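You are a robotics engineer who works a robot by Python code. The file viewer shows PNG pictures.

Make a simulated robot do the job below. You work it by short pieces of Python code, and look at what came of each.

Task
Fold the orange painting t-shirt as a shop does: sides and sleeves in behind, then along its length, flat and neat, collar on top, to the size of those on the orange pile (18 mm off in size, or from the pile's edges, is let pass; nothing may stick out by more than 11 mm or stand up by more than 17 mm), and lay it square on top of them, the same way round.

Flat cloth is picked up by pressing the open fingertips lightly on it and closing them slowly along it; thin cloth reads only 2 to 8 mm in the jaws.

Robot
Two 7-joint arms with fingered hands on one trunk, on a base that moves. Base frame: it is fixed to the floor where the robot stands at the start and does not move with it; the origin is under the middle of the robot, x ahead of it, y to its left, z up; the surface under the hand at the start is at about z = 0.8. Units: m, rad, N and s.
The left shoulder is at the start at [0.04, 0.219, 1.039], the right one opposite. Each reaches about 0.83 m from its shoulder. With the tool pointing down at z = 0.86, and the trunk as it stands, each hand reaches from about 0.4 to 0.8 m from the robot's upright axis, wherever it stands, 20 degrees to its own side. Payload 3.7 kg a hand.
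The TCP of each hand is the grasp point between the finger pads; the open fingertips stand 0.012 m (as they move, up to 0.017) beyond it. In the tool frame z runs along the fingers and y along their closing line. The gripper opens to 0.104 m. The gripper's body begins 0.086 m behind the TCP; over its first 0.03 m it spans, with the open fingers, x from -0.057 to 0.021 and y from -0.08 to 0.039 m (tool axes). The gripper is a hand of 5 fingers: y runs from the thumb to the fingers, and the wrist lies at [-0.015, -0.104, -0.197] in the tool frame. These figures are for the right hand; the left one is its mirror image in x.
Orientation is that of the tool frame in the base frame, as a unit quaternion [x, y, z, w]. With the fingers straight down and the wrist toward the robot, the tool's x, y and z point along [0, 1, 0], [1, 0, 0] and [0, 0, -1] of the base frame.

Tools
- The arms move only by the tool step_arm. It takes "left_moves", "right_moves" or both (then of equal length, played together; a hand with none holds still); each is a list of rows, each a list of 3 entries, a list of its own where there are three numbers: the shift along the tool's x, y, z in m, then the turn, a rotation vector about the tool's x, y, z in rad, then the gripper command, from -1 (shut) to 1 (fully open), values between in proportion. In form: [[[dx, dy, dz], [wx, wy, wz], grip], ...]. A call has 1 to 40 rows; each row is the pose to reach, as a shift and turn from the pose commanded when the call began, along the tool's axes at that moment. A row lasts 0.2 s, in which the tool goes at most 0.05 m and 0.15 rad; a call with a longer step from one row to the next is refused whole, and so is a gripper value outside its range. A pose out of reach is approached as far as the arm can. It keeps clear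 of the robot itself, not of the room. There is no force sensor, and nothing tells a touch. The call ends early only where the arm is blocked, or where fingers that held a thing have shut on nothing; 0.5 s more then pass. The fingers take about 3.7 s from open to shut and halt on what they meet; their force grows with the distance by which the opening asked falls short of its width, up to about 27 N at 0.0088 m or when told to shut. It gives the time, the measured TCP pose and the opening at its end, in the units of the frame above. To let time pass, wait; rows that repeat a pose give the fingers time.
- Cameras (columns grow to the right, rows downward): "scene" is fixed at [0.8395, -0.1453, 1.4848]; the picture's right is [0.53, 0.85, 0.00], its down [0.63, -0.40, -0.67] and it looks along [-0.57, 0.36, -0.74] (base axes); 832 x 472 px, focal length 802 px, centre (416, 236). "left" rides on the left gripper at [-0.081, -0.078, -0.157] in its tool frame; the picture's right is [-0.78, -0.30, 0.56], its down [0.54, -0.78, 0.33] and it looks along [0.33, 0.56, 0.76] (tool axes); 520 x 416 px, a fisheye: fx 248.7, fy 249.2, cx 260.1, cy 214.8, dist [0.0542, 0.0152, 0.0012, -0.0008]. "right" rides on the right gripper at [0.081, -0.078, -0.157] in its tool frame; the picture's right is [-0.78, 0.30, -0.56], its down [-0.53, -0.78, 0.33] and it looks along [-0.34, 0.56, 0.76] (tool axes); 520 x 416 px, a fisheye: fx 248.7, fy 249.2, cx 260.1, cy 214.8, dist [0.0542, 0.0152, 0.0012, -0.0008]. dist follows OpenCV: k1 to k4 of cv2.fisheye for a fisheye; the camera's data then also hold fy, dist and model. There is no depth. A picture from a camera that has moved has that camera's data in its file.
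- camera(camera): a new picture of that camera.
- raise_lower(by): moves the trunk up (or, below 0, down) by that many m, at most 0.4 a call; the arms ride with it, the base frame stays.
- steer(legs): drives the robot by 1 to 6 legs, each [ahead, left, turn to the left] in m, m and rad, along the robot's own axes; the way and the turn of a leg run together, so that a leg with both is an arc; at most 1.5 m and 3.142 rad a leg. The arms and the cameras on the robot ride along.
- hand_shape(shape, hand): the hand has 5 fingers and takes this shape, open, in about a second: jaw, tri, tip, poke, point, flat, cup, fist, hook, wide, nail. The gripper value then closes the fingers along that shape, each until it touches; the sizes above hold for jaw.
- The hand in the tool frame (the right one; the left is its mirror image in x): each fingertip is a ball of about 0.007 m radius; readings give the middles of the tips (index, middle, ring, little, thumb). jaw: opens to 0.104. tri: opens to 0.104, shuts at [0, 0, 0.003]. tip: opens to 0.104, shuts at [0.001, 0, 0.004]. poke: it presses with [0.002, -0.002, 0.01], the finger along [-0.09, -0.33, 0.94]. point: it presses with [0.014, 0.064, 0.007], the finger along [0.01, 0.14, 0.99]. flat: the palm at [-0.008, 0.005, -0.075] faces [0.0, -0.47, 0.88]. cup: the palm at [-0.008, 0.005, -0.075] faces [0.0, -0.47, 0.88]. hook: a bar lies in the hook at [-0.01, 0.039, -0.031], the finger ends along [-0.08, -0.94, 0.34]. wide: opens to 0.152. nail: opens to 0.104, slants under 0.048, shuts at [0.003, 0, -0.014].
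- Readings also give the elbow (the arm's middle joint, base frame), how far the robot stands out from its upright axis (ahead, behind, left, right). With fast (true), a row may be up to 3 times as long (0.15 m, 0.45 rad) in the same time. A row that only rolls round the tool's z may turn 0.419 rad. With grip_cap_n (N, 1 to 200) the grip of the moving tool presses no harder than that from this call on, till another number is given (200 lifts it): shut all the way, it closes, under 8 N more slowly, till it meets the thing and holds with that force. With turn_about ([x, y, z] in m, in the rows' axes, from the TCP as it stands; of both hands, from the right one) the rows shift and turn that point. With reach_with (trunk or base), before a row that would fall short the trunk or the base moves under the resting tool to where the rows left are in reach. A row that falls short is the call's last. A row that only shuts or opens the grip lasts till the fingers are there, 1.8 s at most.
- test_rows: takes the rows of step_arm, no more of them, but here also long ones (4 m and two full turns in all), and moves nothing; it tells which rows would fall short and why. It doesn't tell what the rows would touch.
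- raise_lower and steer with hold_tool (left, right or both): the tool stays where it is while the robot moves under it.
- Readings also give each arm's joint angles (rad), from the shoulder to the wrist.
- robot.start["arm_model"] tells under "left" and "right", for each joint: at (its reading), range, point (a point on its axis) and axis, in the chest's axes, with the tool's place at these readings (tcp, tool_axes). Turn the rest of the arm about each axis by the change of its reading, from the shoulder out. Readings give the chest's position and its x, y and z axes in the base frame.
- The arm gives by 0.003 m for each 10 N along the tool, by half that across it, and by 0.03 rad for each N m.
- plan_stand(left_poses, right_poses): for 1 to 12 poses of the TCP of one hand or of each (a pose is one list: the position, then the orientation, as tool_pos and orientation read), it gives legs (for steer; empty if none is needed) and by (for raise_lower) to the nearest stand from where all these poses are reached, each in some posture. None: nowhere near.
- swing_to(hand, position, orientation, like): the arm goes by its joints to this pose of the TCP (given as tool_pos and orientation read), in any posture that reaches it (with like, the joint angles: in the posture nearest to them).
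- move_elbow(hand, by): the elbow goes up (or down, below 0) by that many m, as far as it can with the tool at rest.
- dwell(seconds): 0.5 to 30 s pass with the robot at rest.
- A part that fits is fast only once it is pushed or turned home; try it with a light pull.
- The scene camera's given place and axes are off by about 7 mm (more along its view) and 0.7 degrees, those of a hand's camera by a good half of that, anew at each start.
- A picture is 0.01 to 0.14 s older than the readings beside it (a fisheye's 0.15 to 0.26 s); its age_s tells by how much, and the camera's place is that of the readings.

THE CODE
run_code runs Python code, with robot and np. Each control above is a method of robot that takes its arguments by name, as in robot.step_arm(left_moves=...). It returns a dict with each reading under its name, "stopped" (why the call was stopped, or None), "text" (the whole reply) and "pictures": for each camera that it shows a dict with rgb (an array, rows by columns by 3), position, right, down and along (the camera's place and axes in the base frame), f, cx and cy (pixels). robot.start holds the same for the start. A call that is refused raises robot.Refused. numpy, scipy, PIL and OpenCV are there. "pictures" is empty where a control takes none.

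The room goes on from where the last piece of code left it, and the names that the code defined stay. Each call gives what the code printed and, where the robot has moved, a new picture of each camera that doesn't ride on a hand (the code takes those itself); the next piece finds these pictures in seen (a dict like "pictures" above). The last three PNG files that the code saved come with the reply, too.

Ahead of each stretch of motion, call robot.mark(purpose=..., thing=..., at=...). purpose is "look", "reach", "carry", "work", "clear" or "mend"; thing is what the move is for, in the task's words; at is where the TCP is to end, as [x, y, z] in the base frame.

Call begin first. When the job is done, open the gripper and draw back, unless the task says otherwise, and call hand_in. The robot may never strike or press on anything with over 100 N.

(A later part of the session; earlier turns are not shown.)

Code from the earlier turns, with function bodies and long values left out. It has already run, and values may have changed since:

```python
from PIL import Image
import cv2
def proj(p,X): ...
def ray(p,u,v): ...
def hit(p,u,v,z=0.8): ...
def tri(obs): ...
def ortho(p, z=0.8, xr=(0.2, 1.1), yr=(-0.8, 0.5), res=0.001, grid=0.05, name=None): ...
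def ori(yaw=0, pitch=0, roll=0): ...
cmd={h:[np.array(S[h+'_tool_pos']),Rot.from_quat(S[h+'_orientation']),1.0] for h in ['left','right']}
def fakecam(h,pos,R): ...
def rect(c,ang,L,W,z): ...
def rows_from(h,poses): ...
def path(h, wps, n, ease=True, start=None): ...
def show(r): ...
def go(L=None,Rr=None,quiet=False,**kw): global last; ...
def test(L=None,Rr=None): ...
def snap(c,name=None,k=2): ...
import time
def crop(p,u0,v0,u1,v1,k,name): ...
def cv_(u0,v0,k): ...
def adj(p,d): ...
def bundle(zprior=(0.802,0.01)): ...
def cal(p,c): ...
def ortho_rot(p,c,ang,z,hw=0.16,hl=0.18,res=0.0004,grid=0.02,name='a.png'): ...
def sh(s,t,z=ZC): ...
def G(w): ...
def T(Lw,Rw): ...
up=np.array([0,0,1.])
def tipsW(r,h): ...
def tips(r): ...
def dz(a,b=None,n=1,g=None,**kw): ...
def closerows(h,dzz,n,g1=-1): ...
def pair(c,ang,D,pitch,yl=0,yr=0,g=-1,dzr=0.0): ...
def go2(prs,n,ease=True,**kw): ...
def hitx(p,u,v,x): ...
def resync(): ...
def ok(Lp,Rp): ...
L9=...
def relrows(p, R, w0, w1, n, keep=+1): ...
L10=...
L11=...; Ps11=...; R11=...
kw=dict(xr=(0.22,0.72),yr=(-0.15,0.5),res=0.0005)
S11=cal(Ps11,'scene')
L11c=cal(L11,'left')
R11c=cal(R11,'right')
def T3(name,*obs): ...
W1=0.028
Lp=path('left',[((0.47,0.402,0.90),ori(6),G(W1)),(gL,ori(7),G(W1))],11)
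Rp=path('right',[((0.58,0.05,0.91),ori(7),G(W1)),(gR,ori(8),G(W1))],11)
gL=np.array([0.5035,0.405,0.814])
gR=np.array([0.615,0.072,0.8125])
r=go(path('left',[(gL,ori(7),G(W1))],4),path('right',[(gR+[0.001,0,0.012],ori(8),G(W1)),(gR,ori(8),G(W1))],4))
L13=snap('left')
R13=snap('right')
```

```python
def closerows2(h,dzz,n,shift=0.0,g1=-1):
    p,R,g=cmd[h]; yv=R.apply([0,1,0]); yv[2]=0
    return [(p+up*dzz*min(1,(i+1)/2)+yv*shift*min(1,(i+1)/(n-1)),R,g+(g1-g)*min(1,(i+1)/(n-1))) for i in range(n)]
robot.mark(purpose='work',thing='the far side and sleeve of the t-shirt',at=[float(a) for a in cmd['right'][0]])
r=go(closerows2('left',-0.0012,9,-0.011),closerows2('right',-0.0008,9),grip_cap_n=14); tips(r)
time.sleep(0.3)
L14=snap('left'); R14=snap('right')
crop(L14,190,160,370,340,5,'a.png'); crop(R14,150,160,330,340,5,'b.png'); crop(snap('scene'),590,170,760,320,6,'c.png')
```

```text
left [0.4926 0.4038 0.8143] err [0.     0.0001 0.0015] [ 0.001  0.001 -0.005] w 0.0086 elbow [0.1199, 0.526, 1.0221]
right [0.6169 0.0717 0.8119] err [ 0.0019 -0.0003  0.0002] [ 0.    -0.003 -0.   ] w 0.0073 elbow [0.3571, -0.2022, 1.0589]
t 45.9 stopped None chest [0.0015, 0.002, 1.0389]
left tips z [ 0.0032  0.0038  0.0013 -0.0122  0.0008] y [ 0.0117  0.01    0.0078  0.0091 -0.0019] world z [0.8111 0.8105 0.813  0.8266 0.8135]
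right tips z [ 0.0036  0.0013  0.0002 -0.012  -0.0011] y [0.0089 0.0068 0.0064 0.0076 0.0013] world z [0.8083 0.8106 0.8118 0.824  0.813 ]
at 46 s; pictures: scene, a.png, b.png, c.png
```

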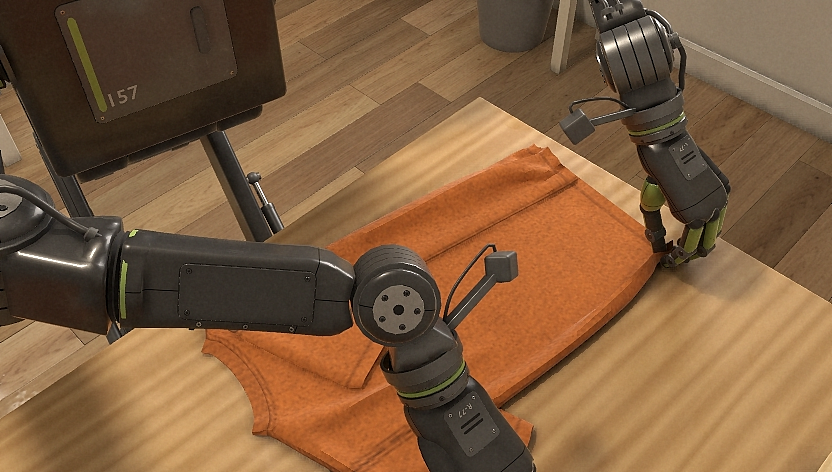

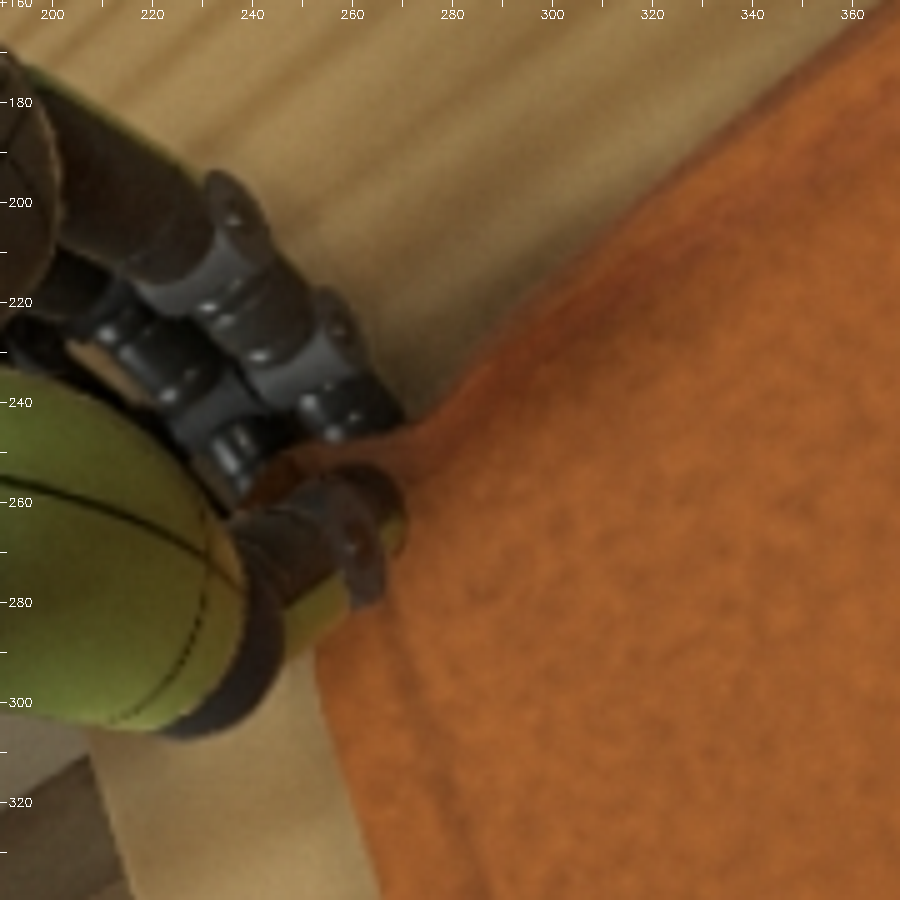

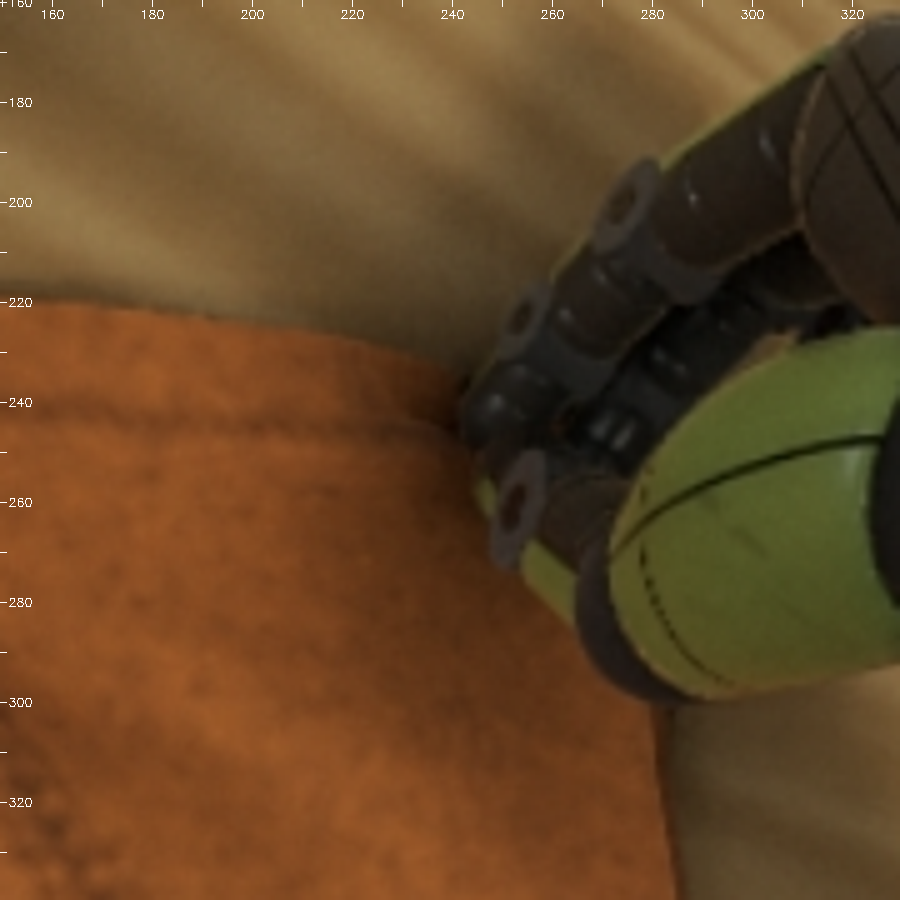

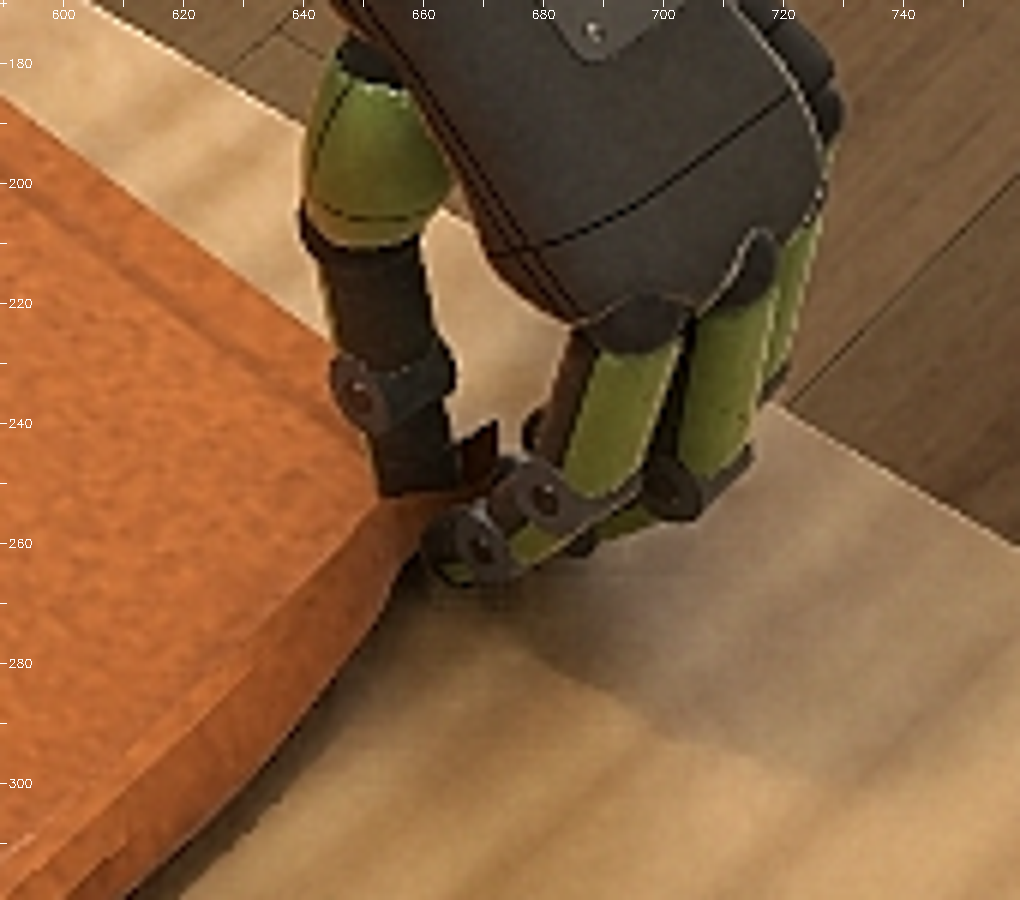

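```python
pL=cmd['left'][0].copy(); pR=cmd['right'][0].copy()
Lp=path('left',[(pL+[-0.001,0,0.008],ori(7),-1),(pL+[-0.006,-0.001,0.02],ori(7),-1)],5)
Rp=path('right',[(pR+[-0.002,0,0.025],ori(8),-1),(pR+[-0.014,-0.001,0.062],ori(8),-1)],5)
robot.mark(purpose='work',thing='the far side and sleeve of the t-shirt',at=[float(a) for a in Rp[-1][0]])
r=go(Lp,Rp); tips(r); time.sleep(0.3)
L15=snap('left','a.png'); R15=snap('right','b.png')
```

```text
left [0.4868 0.4026 0.8332] err [ 0.0002 -0.0001  0.0004] [ 0.004 -0.001 -0.005] w 0.0056 elbow [0.1149, 0.528, 1.026]
right [0.6031 0.0716 0.8718] err [ 0.0021  0.0006 -0.0019] [ 0.    -0.006 -0.002] w 0.0 elbow [0.353, -0.212, 1.0931]
t 47.4 stopped stopped in row 5 (right hand): the held thing left the tool; the commanded pose is now the measured one chest [0.0017, 0.0021, 1.0388]
t: 47.4
left_tool_pos: [0.4868, 0.4026, 0.8332]
left_orientation: [0.661, 0.751, -0.002, -0.001]
left_width: 0.0056
left_shape: jaw
left_fingertips: [[-0.0063, 0.0118, 0.0037], [0.0109, 0.0094, 0.0031], [0.0268, 0.006, 0.0014], [0.0422, 0.007, -0.0115], [-0.0024, -0.0019, 0.0008]]
left_joint angles: [1.335, 1.389, -1.326, 1.906, 1.117, -1.091, 0.737]
left_elbow: [0.1149, 0.528, 1.026]
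right_tool_pos: [0.6031, 0.0716, 0.8718]
right_orientation: [0.655, 0.755, -0.002, 0.002]
right_width: 0.0
right_shape: jaw
right_fingertips: [[0.0059, 0.0062, 0.0048], [-0.0108, 0.0032, 0.0049], [-0.0275, 0.0035, 0.0002], [-0.0418, 0.0064, -0.0124], [-0.0001, -0.0031, 0.0025]]
right_joint angles: [1.752, 0.04, -1.758, 1.182, -1.913, 1.147, -2.018]
right_elbow: [0.353, -0.212, 1.0931]
left joints allow a turn about the tool's z of: [3.142, -2.618]
right joints allow a turn about the tool's z of: [0.873, -0.698]
trunk travel left (down, up): [-0.277, 0.195]
robot x, y, heading: [-0.0015, -0.0031, 0.001]
stands out: [0.65, 0.41, 0.6, 0.28]
chest position: [0.0017, 0.0021, 1.0388]
chest axes: [[1.0, 0.0, -0.0015], [0.0, 1.0, -0.0021], [0.0015, 0.0021, 1.0]]
stopped in row 5 (right hand): the held thing left the tool; the commanded pose is now the measured one
left tips z [ 0.0037  0.0031  0.0014 -0.0115  0.0008] y [ 0.0118  0.0094  0.006   0.007  -0.0019] world z [0.8295 0.83   0.8317 0.8446 0.8324]
right tips z [ 0.0048  0.0049  0.0002 -0.0124  0.0025] y [ 0.0062  0.0032  0.0035  0.0064 -0.0031] world z [0.867  0.867  0.8718 0.8844 0.8693]
at 48 s; pictures: scene, a.png, b.png
```

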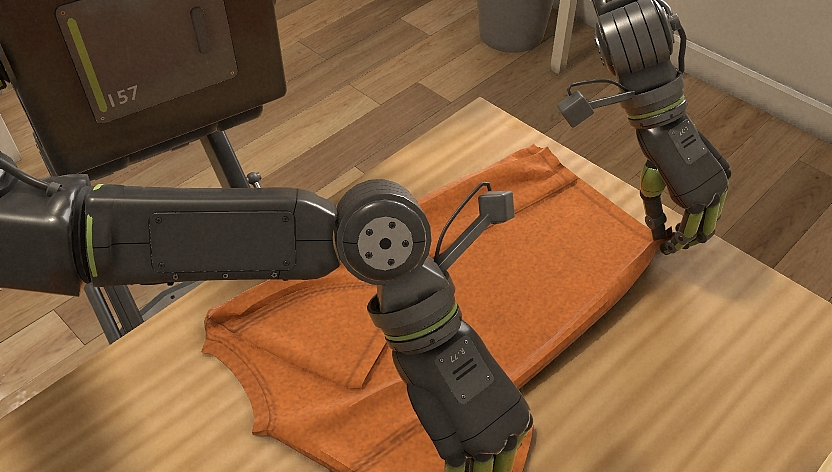

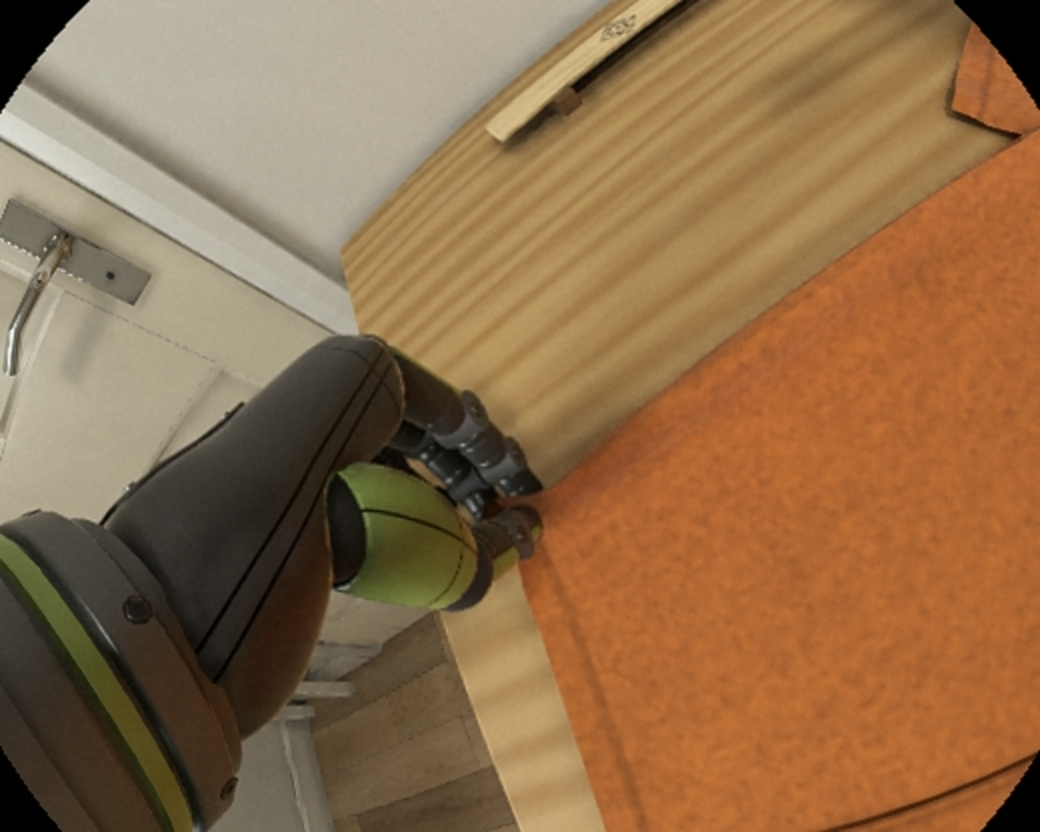

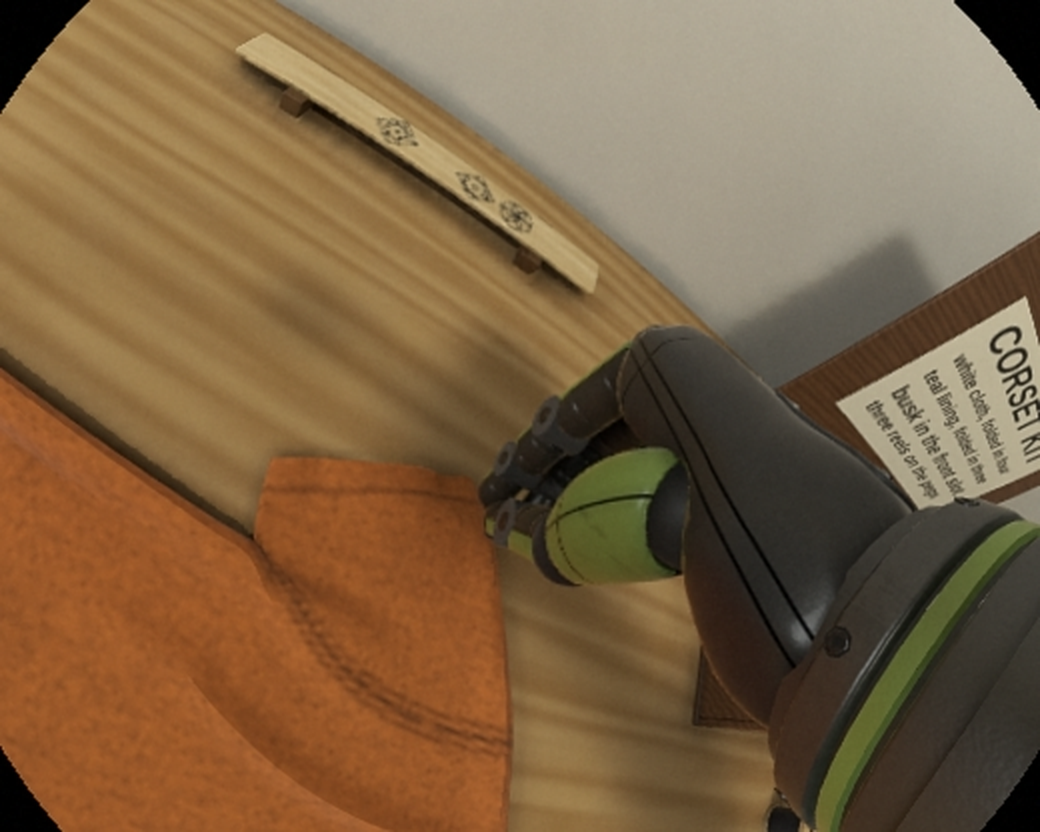

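```python
resync()
ortho(cal(R15,'right'),z=0.805,xr=(0.45,0.72),yr=(-0.08,0.22),res=0.0003,grid=0.02,name='a.png');
ortho(cal(snap('scene'),'scene'),z=0.809,name='b.png',**kw);
```

```text
left [-0.0004 -0.0001  0.0001]
right [-0.0004  0.0001  0.0001]
at 48 s; pictures: scene, a.png, b.png
```

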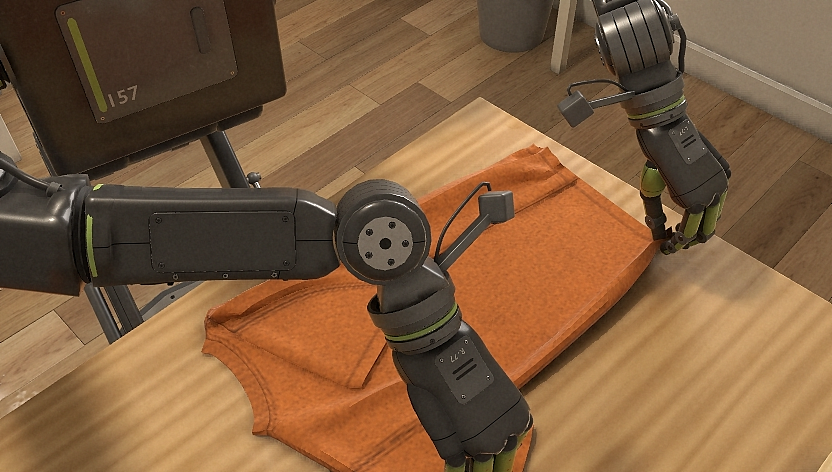

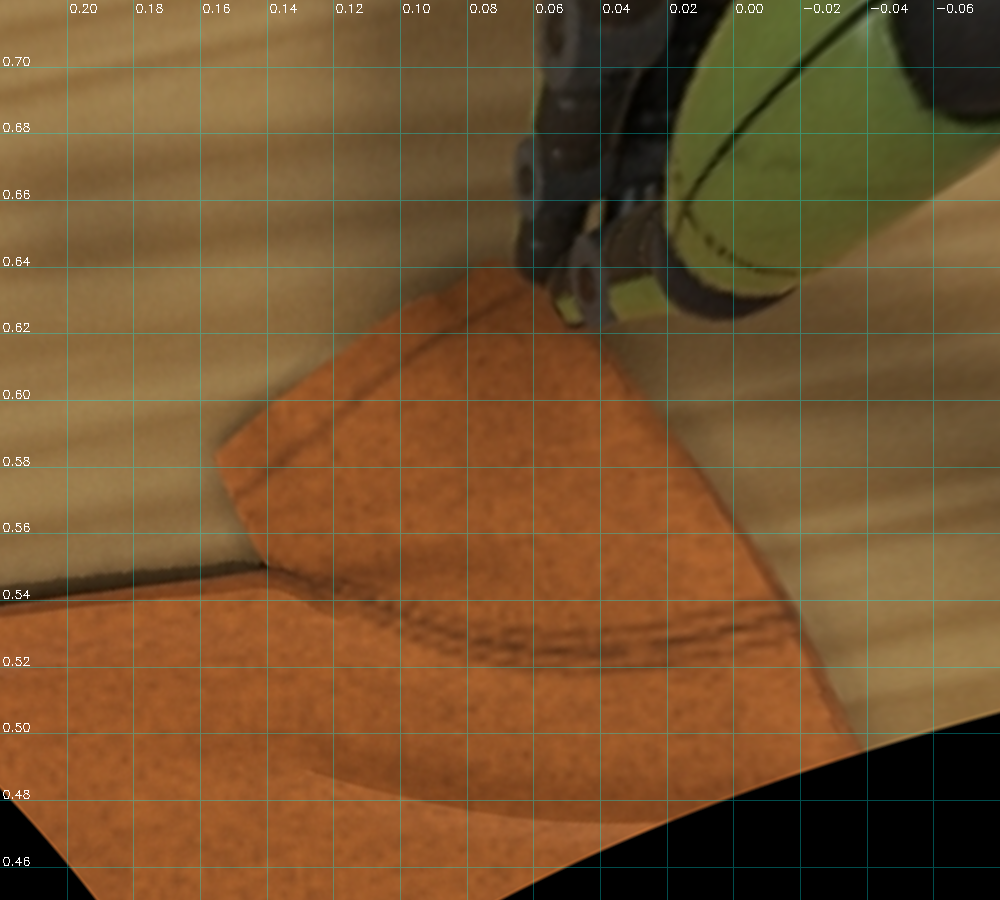

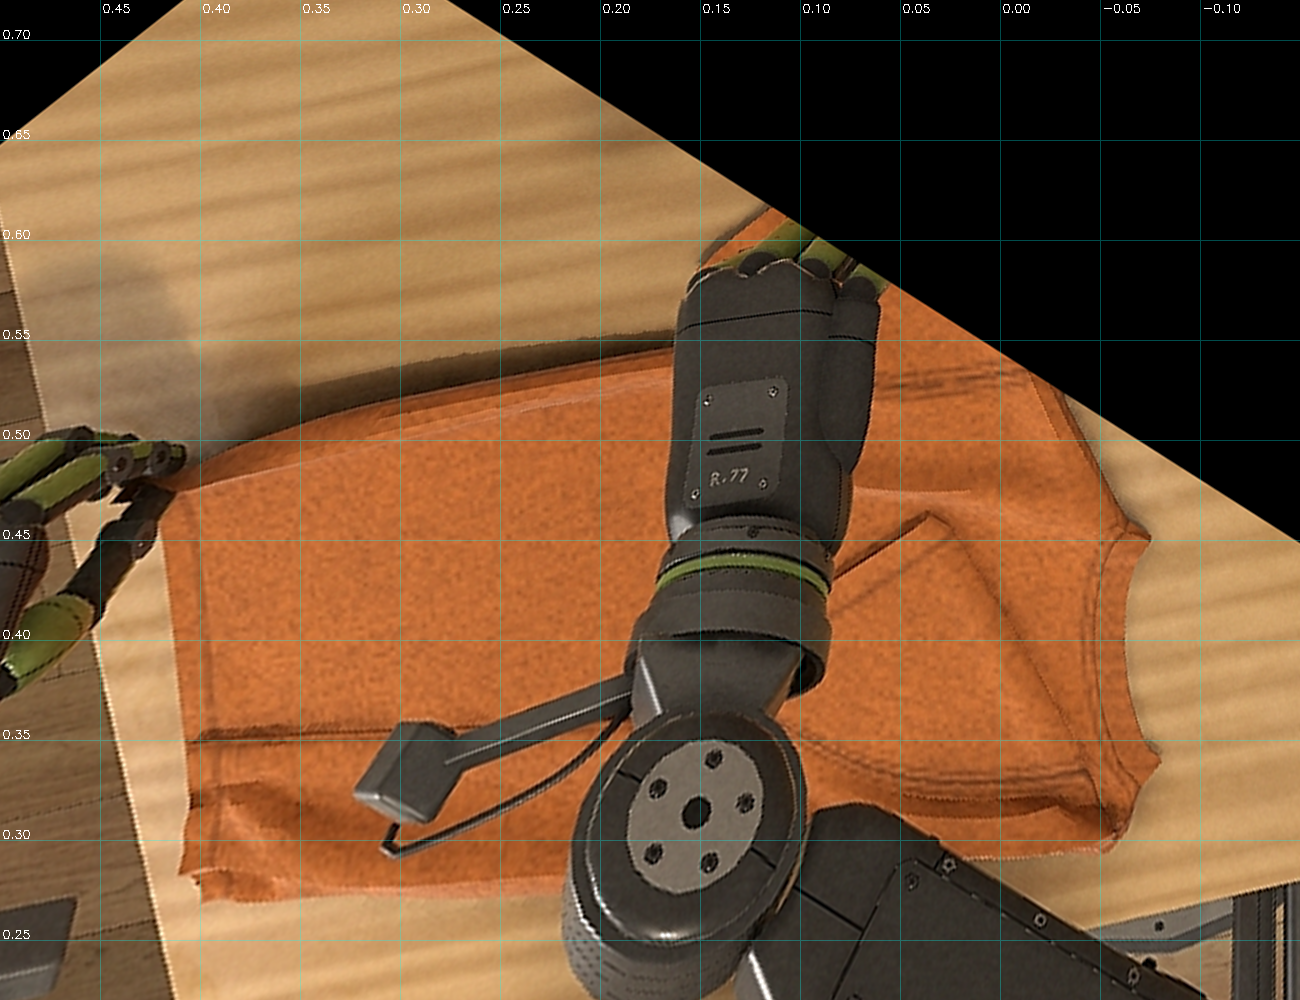

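```python
W2=0.045
gR=np.array([0.5945,0.072,0.8125])
robot.mark(purpose='mend',thing='the far sleeve of the t-shirt',at=[float(a) for a in gR])
Rp=path('right',[((0.597,0.072,0.84),ori(8),G(W2)),(gR+[0,0,0.008],ori(8),G(W2))],9)+[(gR+[0,0,0.002],ori(8),G(W2)),(gR,ori(8),G(W2))]
r=go(Rr=Rp,grip_cap_n=200); tips(r); time.sleep(0.3)
R16=snap('right'); crop(R16,150,160,330,340,5,'b.png')
```

```text
left [0.4869 0.4028 0.8328] err [ 0.0005  0.0003 -0.0005] [-0.     0.003 -0.   ] w 0.0056 elbow [0.1149, 0.528, 1.026]
right [0.5954 0.072  0.813 ] err [0.0009 0.     0.0005] [-0.003 -0.    -0.002] w 0.0452 elbow [0.3569, -0.2149, 1.0651]
t 50.4 stopped None chest [0.0018, 0.0022, 1.0388]
left tips z [ 0.0037  0.0031  0.0014 -0.0115  0.0008] y [ 0.0118  0.0094  0.006   0.007  -0.0019] world z [0.829  0.8297 0.8314 0.8443 0.832 ]
right tips z [ 0.004   0.0044 -0.0002 -0.0122  0.0031] y [ 0.0296  0.0303  0.03    0.0327 -0.0319] world z [0.8091 0.8087 0.8133 0.8253 0.8098]
at 50 s; pictures: scene, b.png
```

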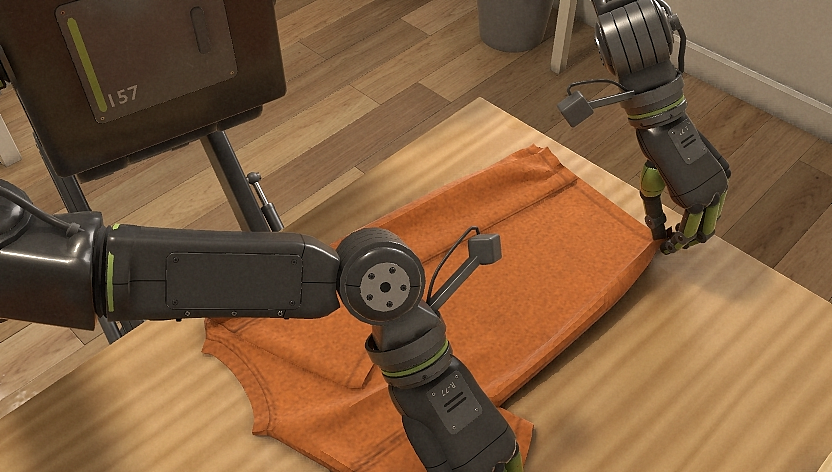

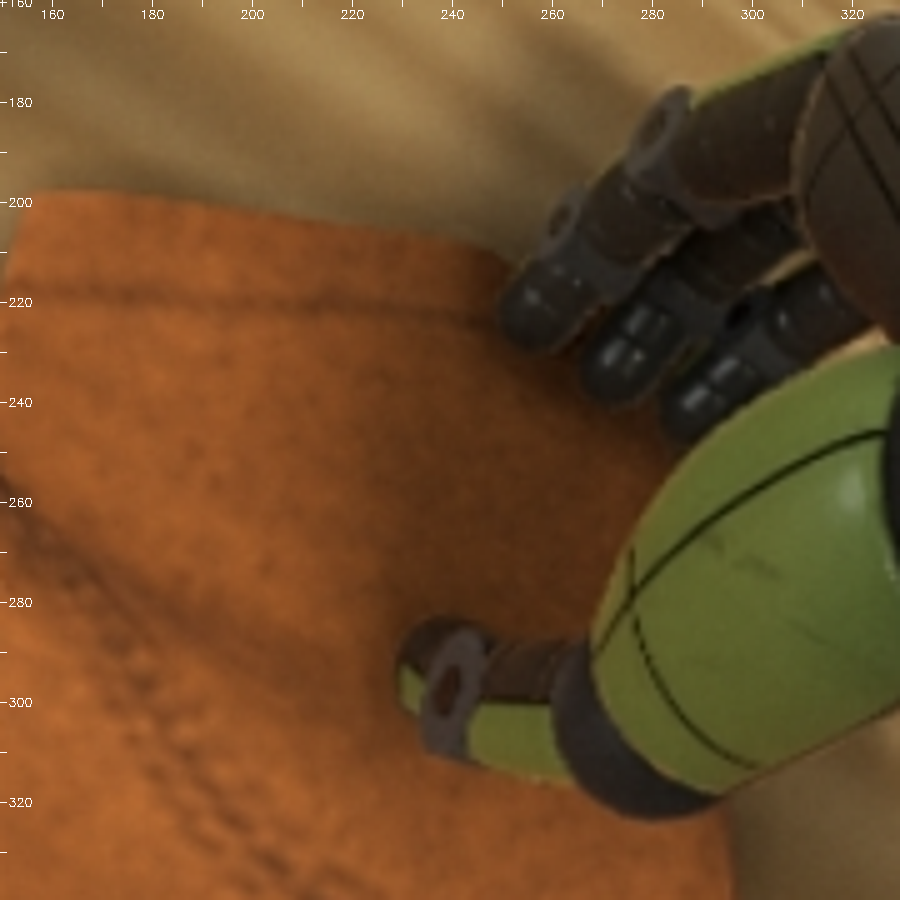

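```python
cmdR=cmd['right']
Rp=[(cmdR[0]+up*(-0.002)*min(1,(i+1)/2),ori(8,1.5*min(1,(i+1)/2)),cmdR[2]+(-1-cmdR[2])*min(1,max(0,i)/9)) for i in range(11)]
r=go(Rr=Rp); tips(r); time.sleep(0.3)
R17=snap('right'); crop(R17,150,160,330,340,5,'b.png')
```

```text
left [0.4869 0.4027 0.8329] err [ 0.0005  0.0002 -0.0004] [-0.     0.003 -0.   ] w 0.0056 elbow [0.1159, 0.5279, 1.0258]
right [0.5952 0.0721 0.8122] err [0.0007 0.0001 0.0017] [-0.001  0.002 -0.   ] w 0.0066 elbow [0.357, -0.217, 1.065]
t 54.3 stopped None chest [0.0015, 0.002, 1.0388]
left tips z [ 0.0037  0.0031  0.0014 -0.0115  0.0008] y [ 0.0118  0.0094  0.006   0.007  -0.0019] world z [0.8291 0.8298 0.8315 0.8444 0.8321]
right tips z [ 0.0042  0.0028 -0.0007 -0.0127 -0.0011] y [0.0122 0.0085 0.006  0.0085 0.0002] world z [0.8084 0.8096 0.813  0.825  0.8133]
at 54 s; pictures: scene, b.png
```

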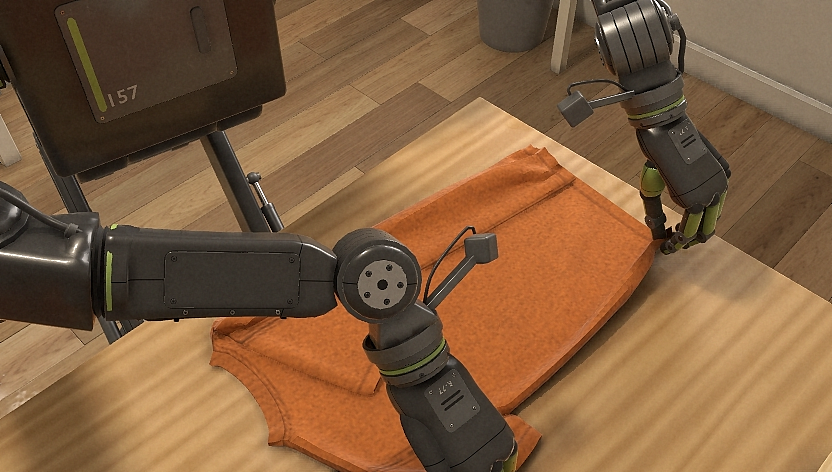

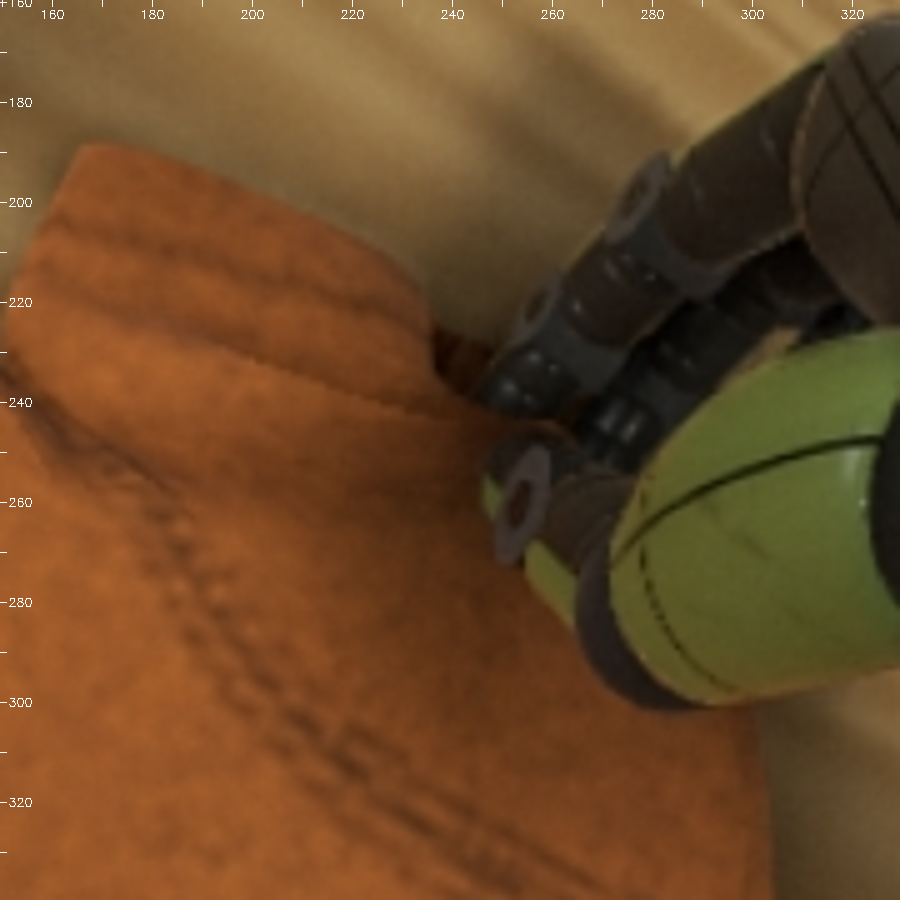

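```python
pL=cmd['left'][0].copy(); pR=cmd['right'][0].copy()
Lp=path('left',[((0.482,0.402,0.840),ori(7),-1),((0.470,0.401,0.850),ori(7,3),-1)],7)
Rp=path('right',[(pR+[-0.003,0,0.025],ori(8,2),-1),((0.568,0.070,0.872),ori(8,4),-1),((0.535,0.068,0.892),ori(8,6),-1)],7)
robot.mark(purpose='work',thing='the far side and sleeve of the t-shirt',at=[float(a) for a in Rp[-1][0]])
r=go(Lp,Rp); tips(r); time.sleep(0.3)
L18=snap('left','a.png'); R18=snap('right','b.png'); ortho(cal(snap('scene'),'scene'),z=0.809,name='c.png',**kw);
```

```text
left [0.4703 0.4011 0.8502] err [0.0003 0.0001 0.0002] [ 0.001 -0.    -0.001] w 0.0056 elbow [0.0921, 0.533, 1.0331]
right [0.5352 0.0676 0.8922] err [ 0.0002 -0.0004  0.0002] [ 0.002  0.004 -0.   ] w 0.0017 elbow [0.346, -0.2501, 1.1212]
t 56.2 stopped None chest [0.0015, 0.002, 1.0388]
left tips z [ 0.0037  0.0031  0.0014 -0.0115  0.0008] y [ 0.0118  0.0094  0.006   0.007  -0.0019] world z [0.8471 0.8476 0.8491 0.862  0.8493]
right tips z [ 0.0042  0.0044  0.0014 -0.0133 -0.0005] y [0.0097 0.0088 0.0029 0.0043 0.0016] world z [0.8891 0.8887 0.891  0.9057 0.8929]
at 56 s; pictures: scene, a.png, b.png, c.png
```

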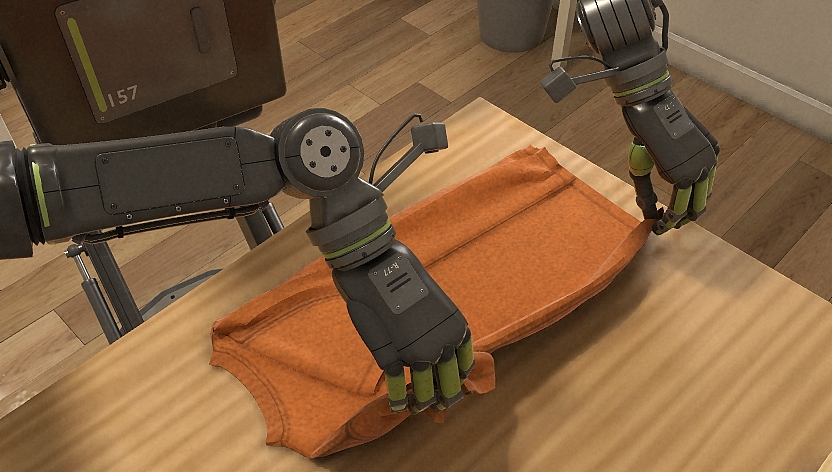

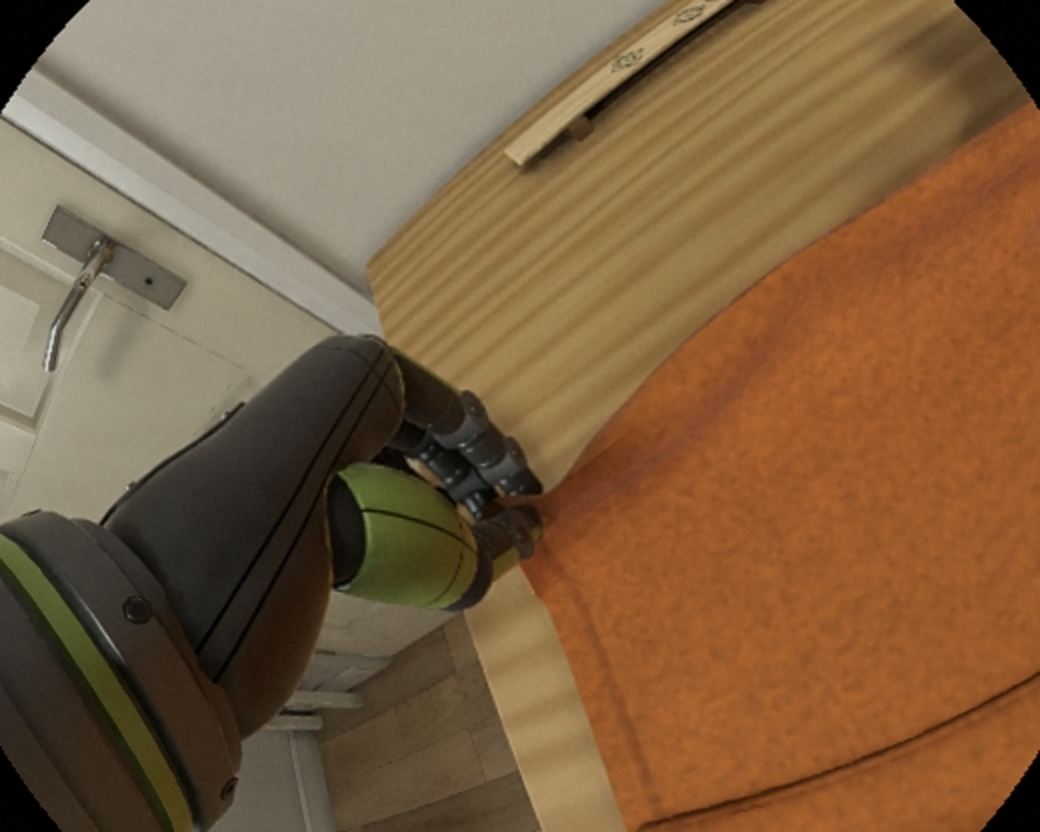

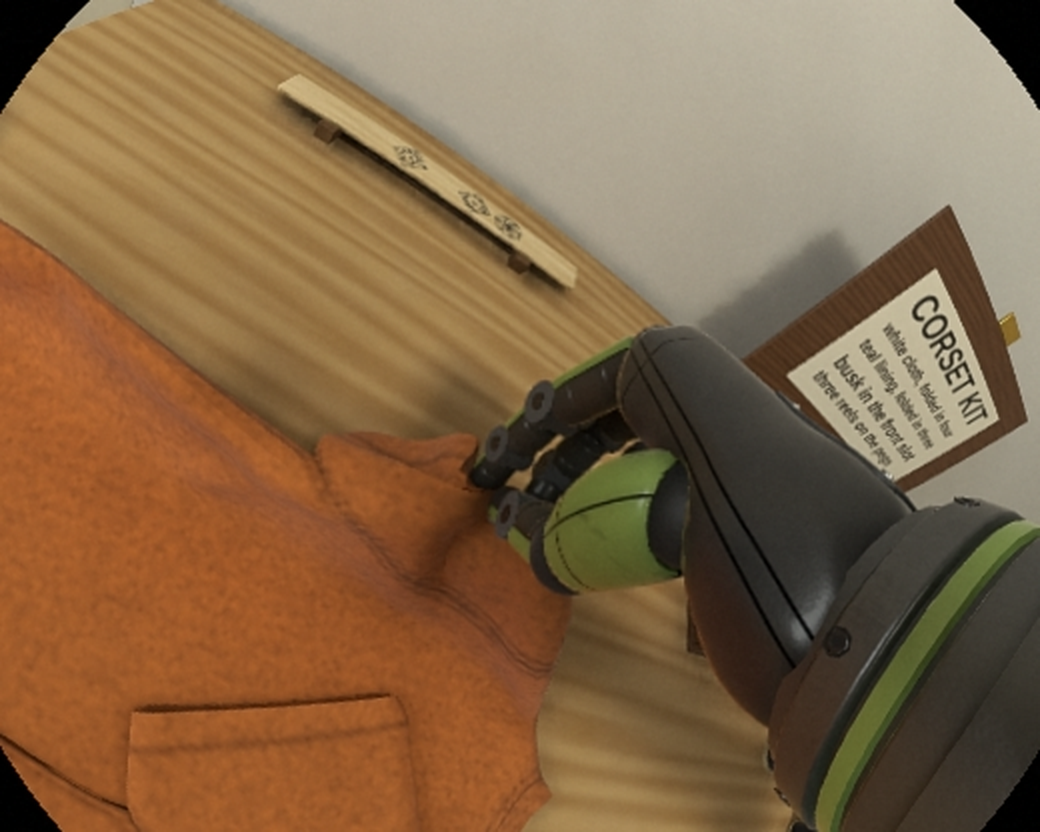

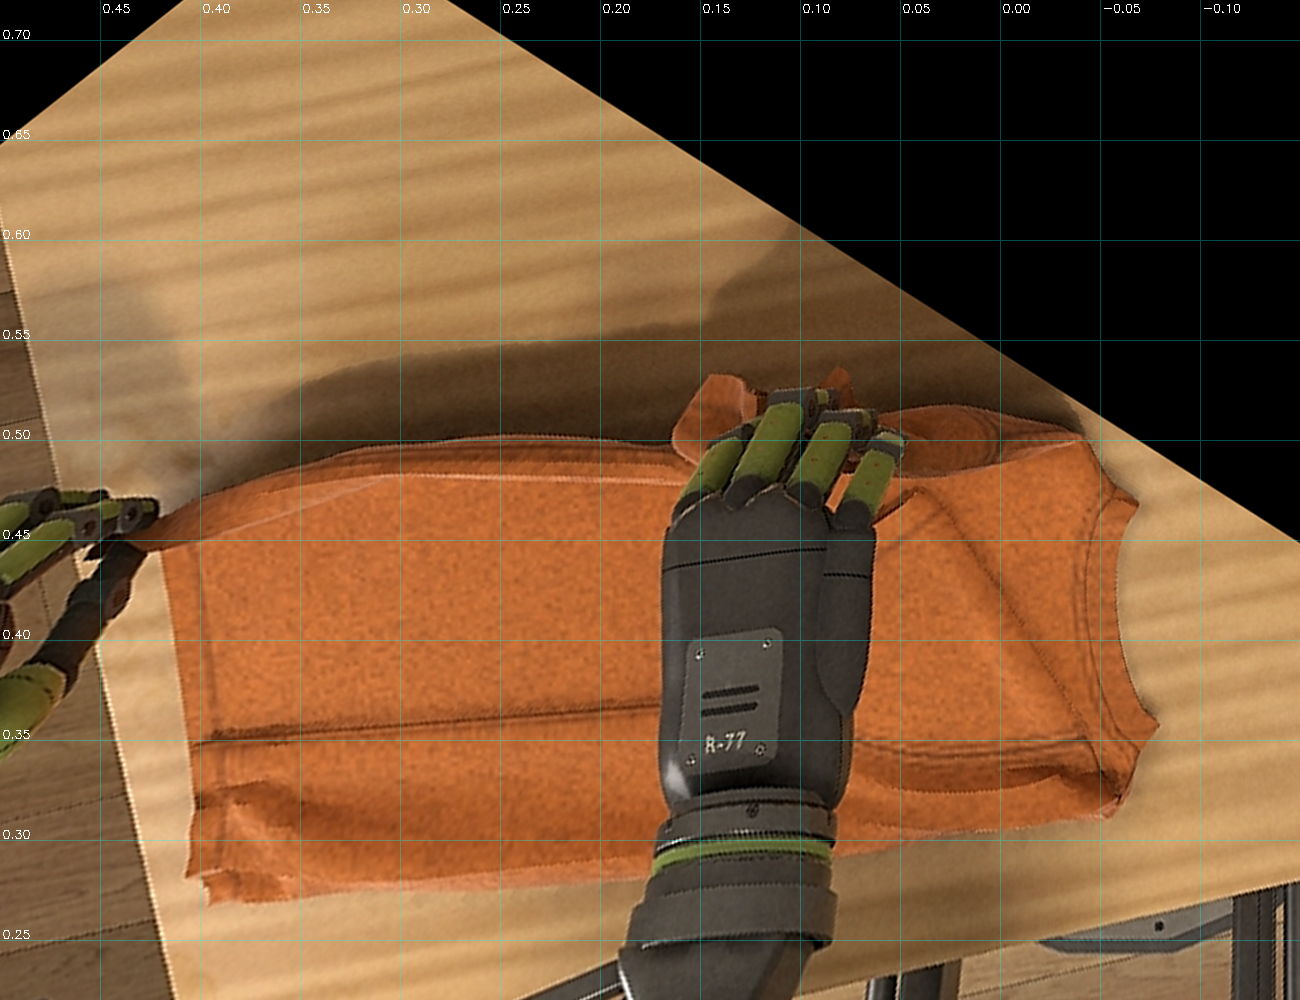

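```python
Lp=path('left',[((0.448,0.399,0.848),ori(6,6),-1),((0.425,0.397,0.836),ori(6,10),-1)],9)
Rp=path('right',[((0.485,0.064,0.888),ori(8,9),-1),((0.445,0.060,0.864),ori(8,11),-1),((0.424,0.058,0.840),ori(8,12),-1)],9)
if ok(Lp,Rp):
    r=go(Lp,Rp); tips(r); time.sleep(0.3)
    L19=snap('left','a.png'); R19=snap('right','b.png'); ortho(cal(snap('scene'),'scene'),z=0.809,name='c.png',**kw);
```

```text
left [0.425  0.3975 0.8354] err [ 0.      0.0005 -0.0006] [0.    0.001 0.001] w 0.0056 elbow [0.0308, 0.537, 1.0472]
right [0.4238 0.0577 0.8403] err [-0.0002 -0.0003  0.0003] [-0.001 -0.    -0.001] w 0.0017 elbow [0.3491, -0.2489, 1.1082]
t 58.6 stopped None chest [0.0008, 0.0021, 1.039]
left tips z [ 0.0037  0.0031  0.0014 -0.0115  0.0008] y [ 0.0118  0.0094  0.006   0.007  -0.0019] world z [0.8338 0.834  0.8351 0.848  0.8343]
right tips z [ 0.0042  0.0044  0.0014 -0.0133 -0.0005] y [0.0097 0.0088 0.0029 0.0043 0.0016] world z [0.8382 0.8378 0.8396 0.8542 0.8411]
at 59 s; pictures: scene, a.png, b.png, c.png
```

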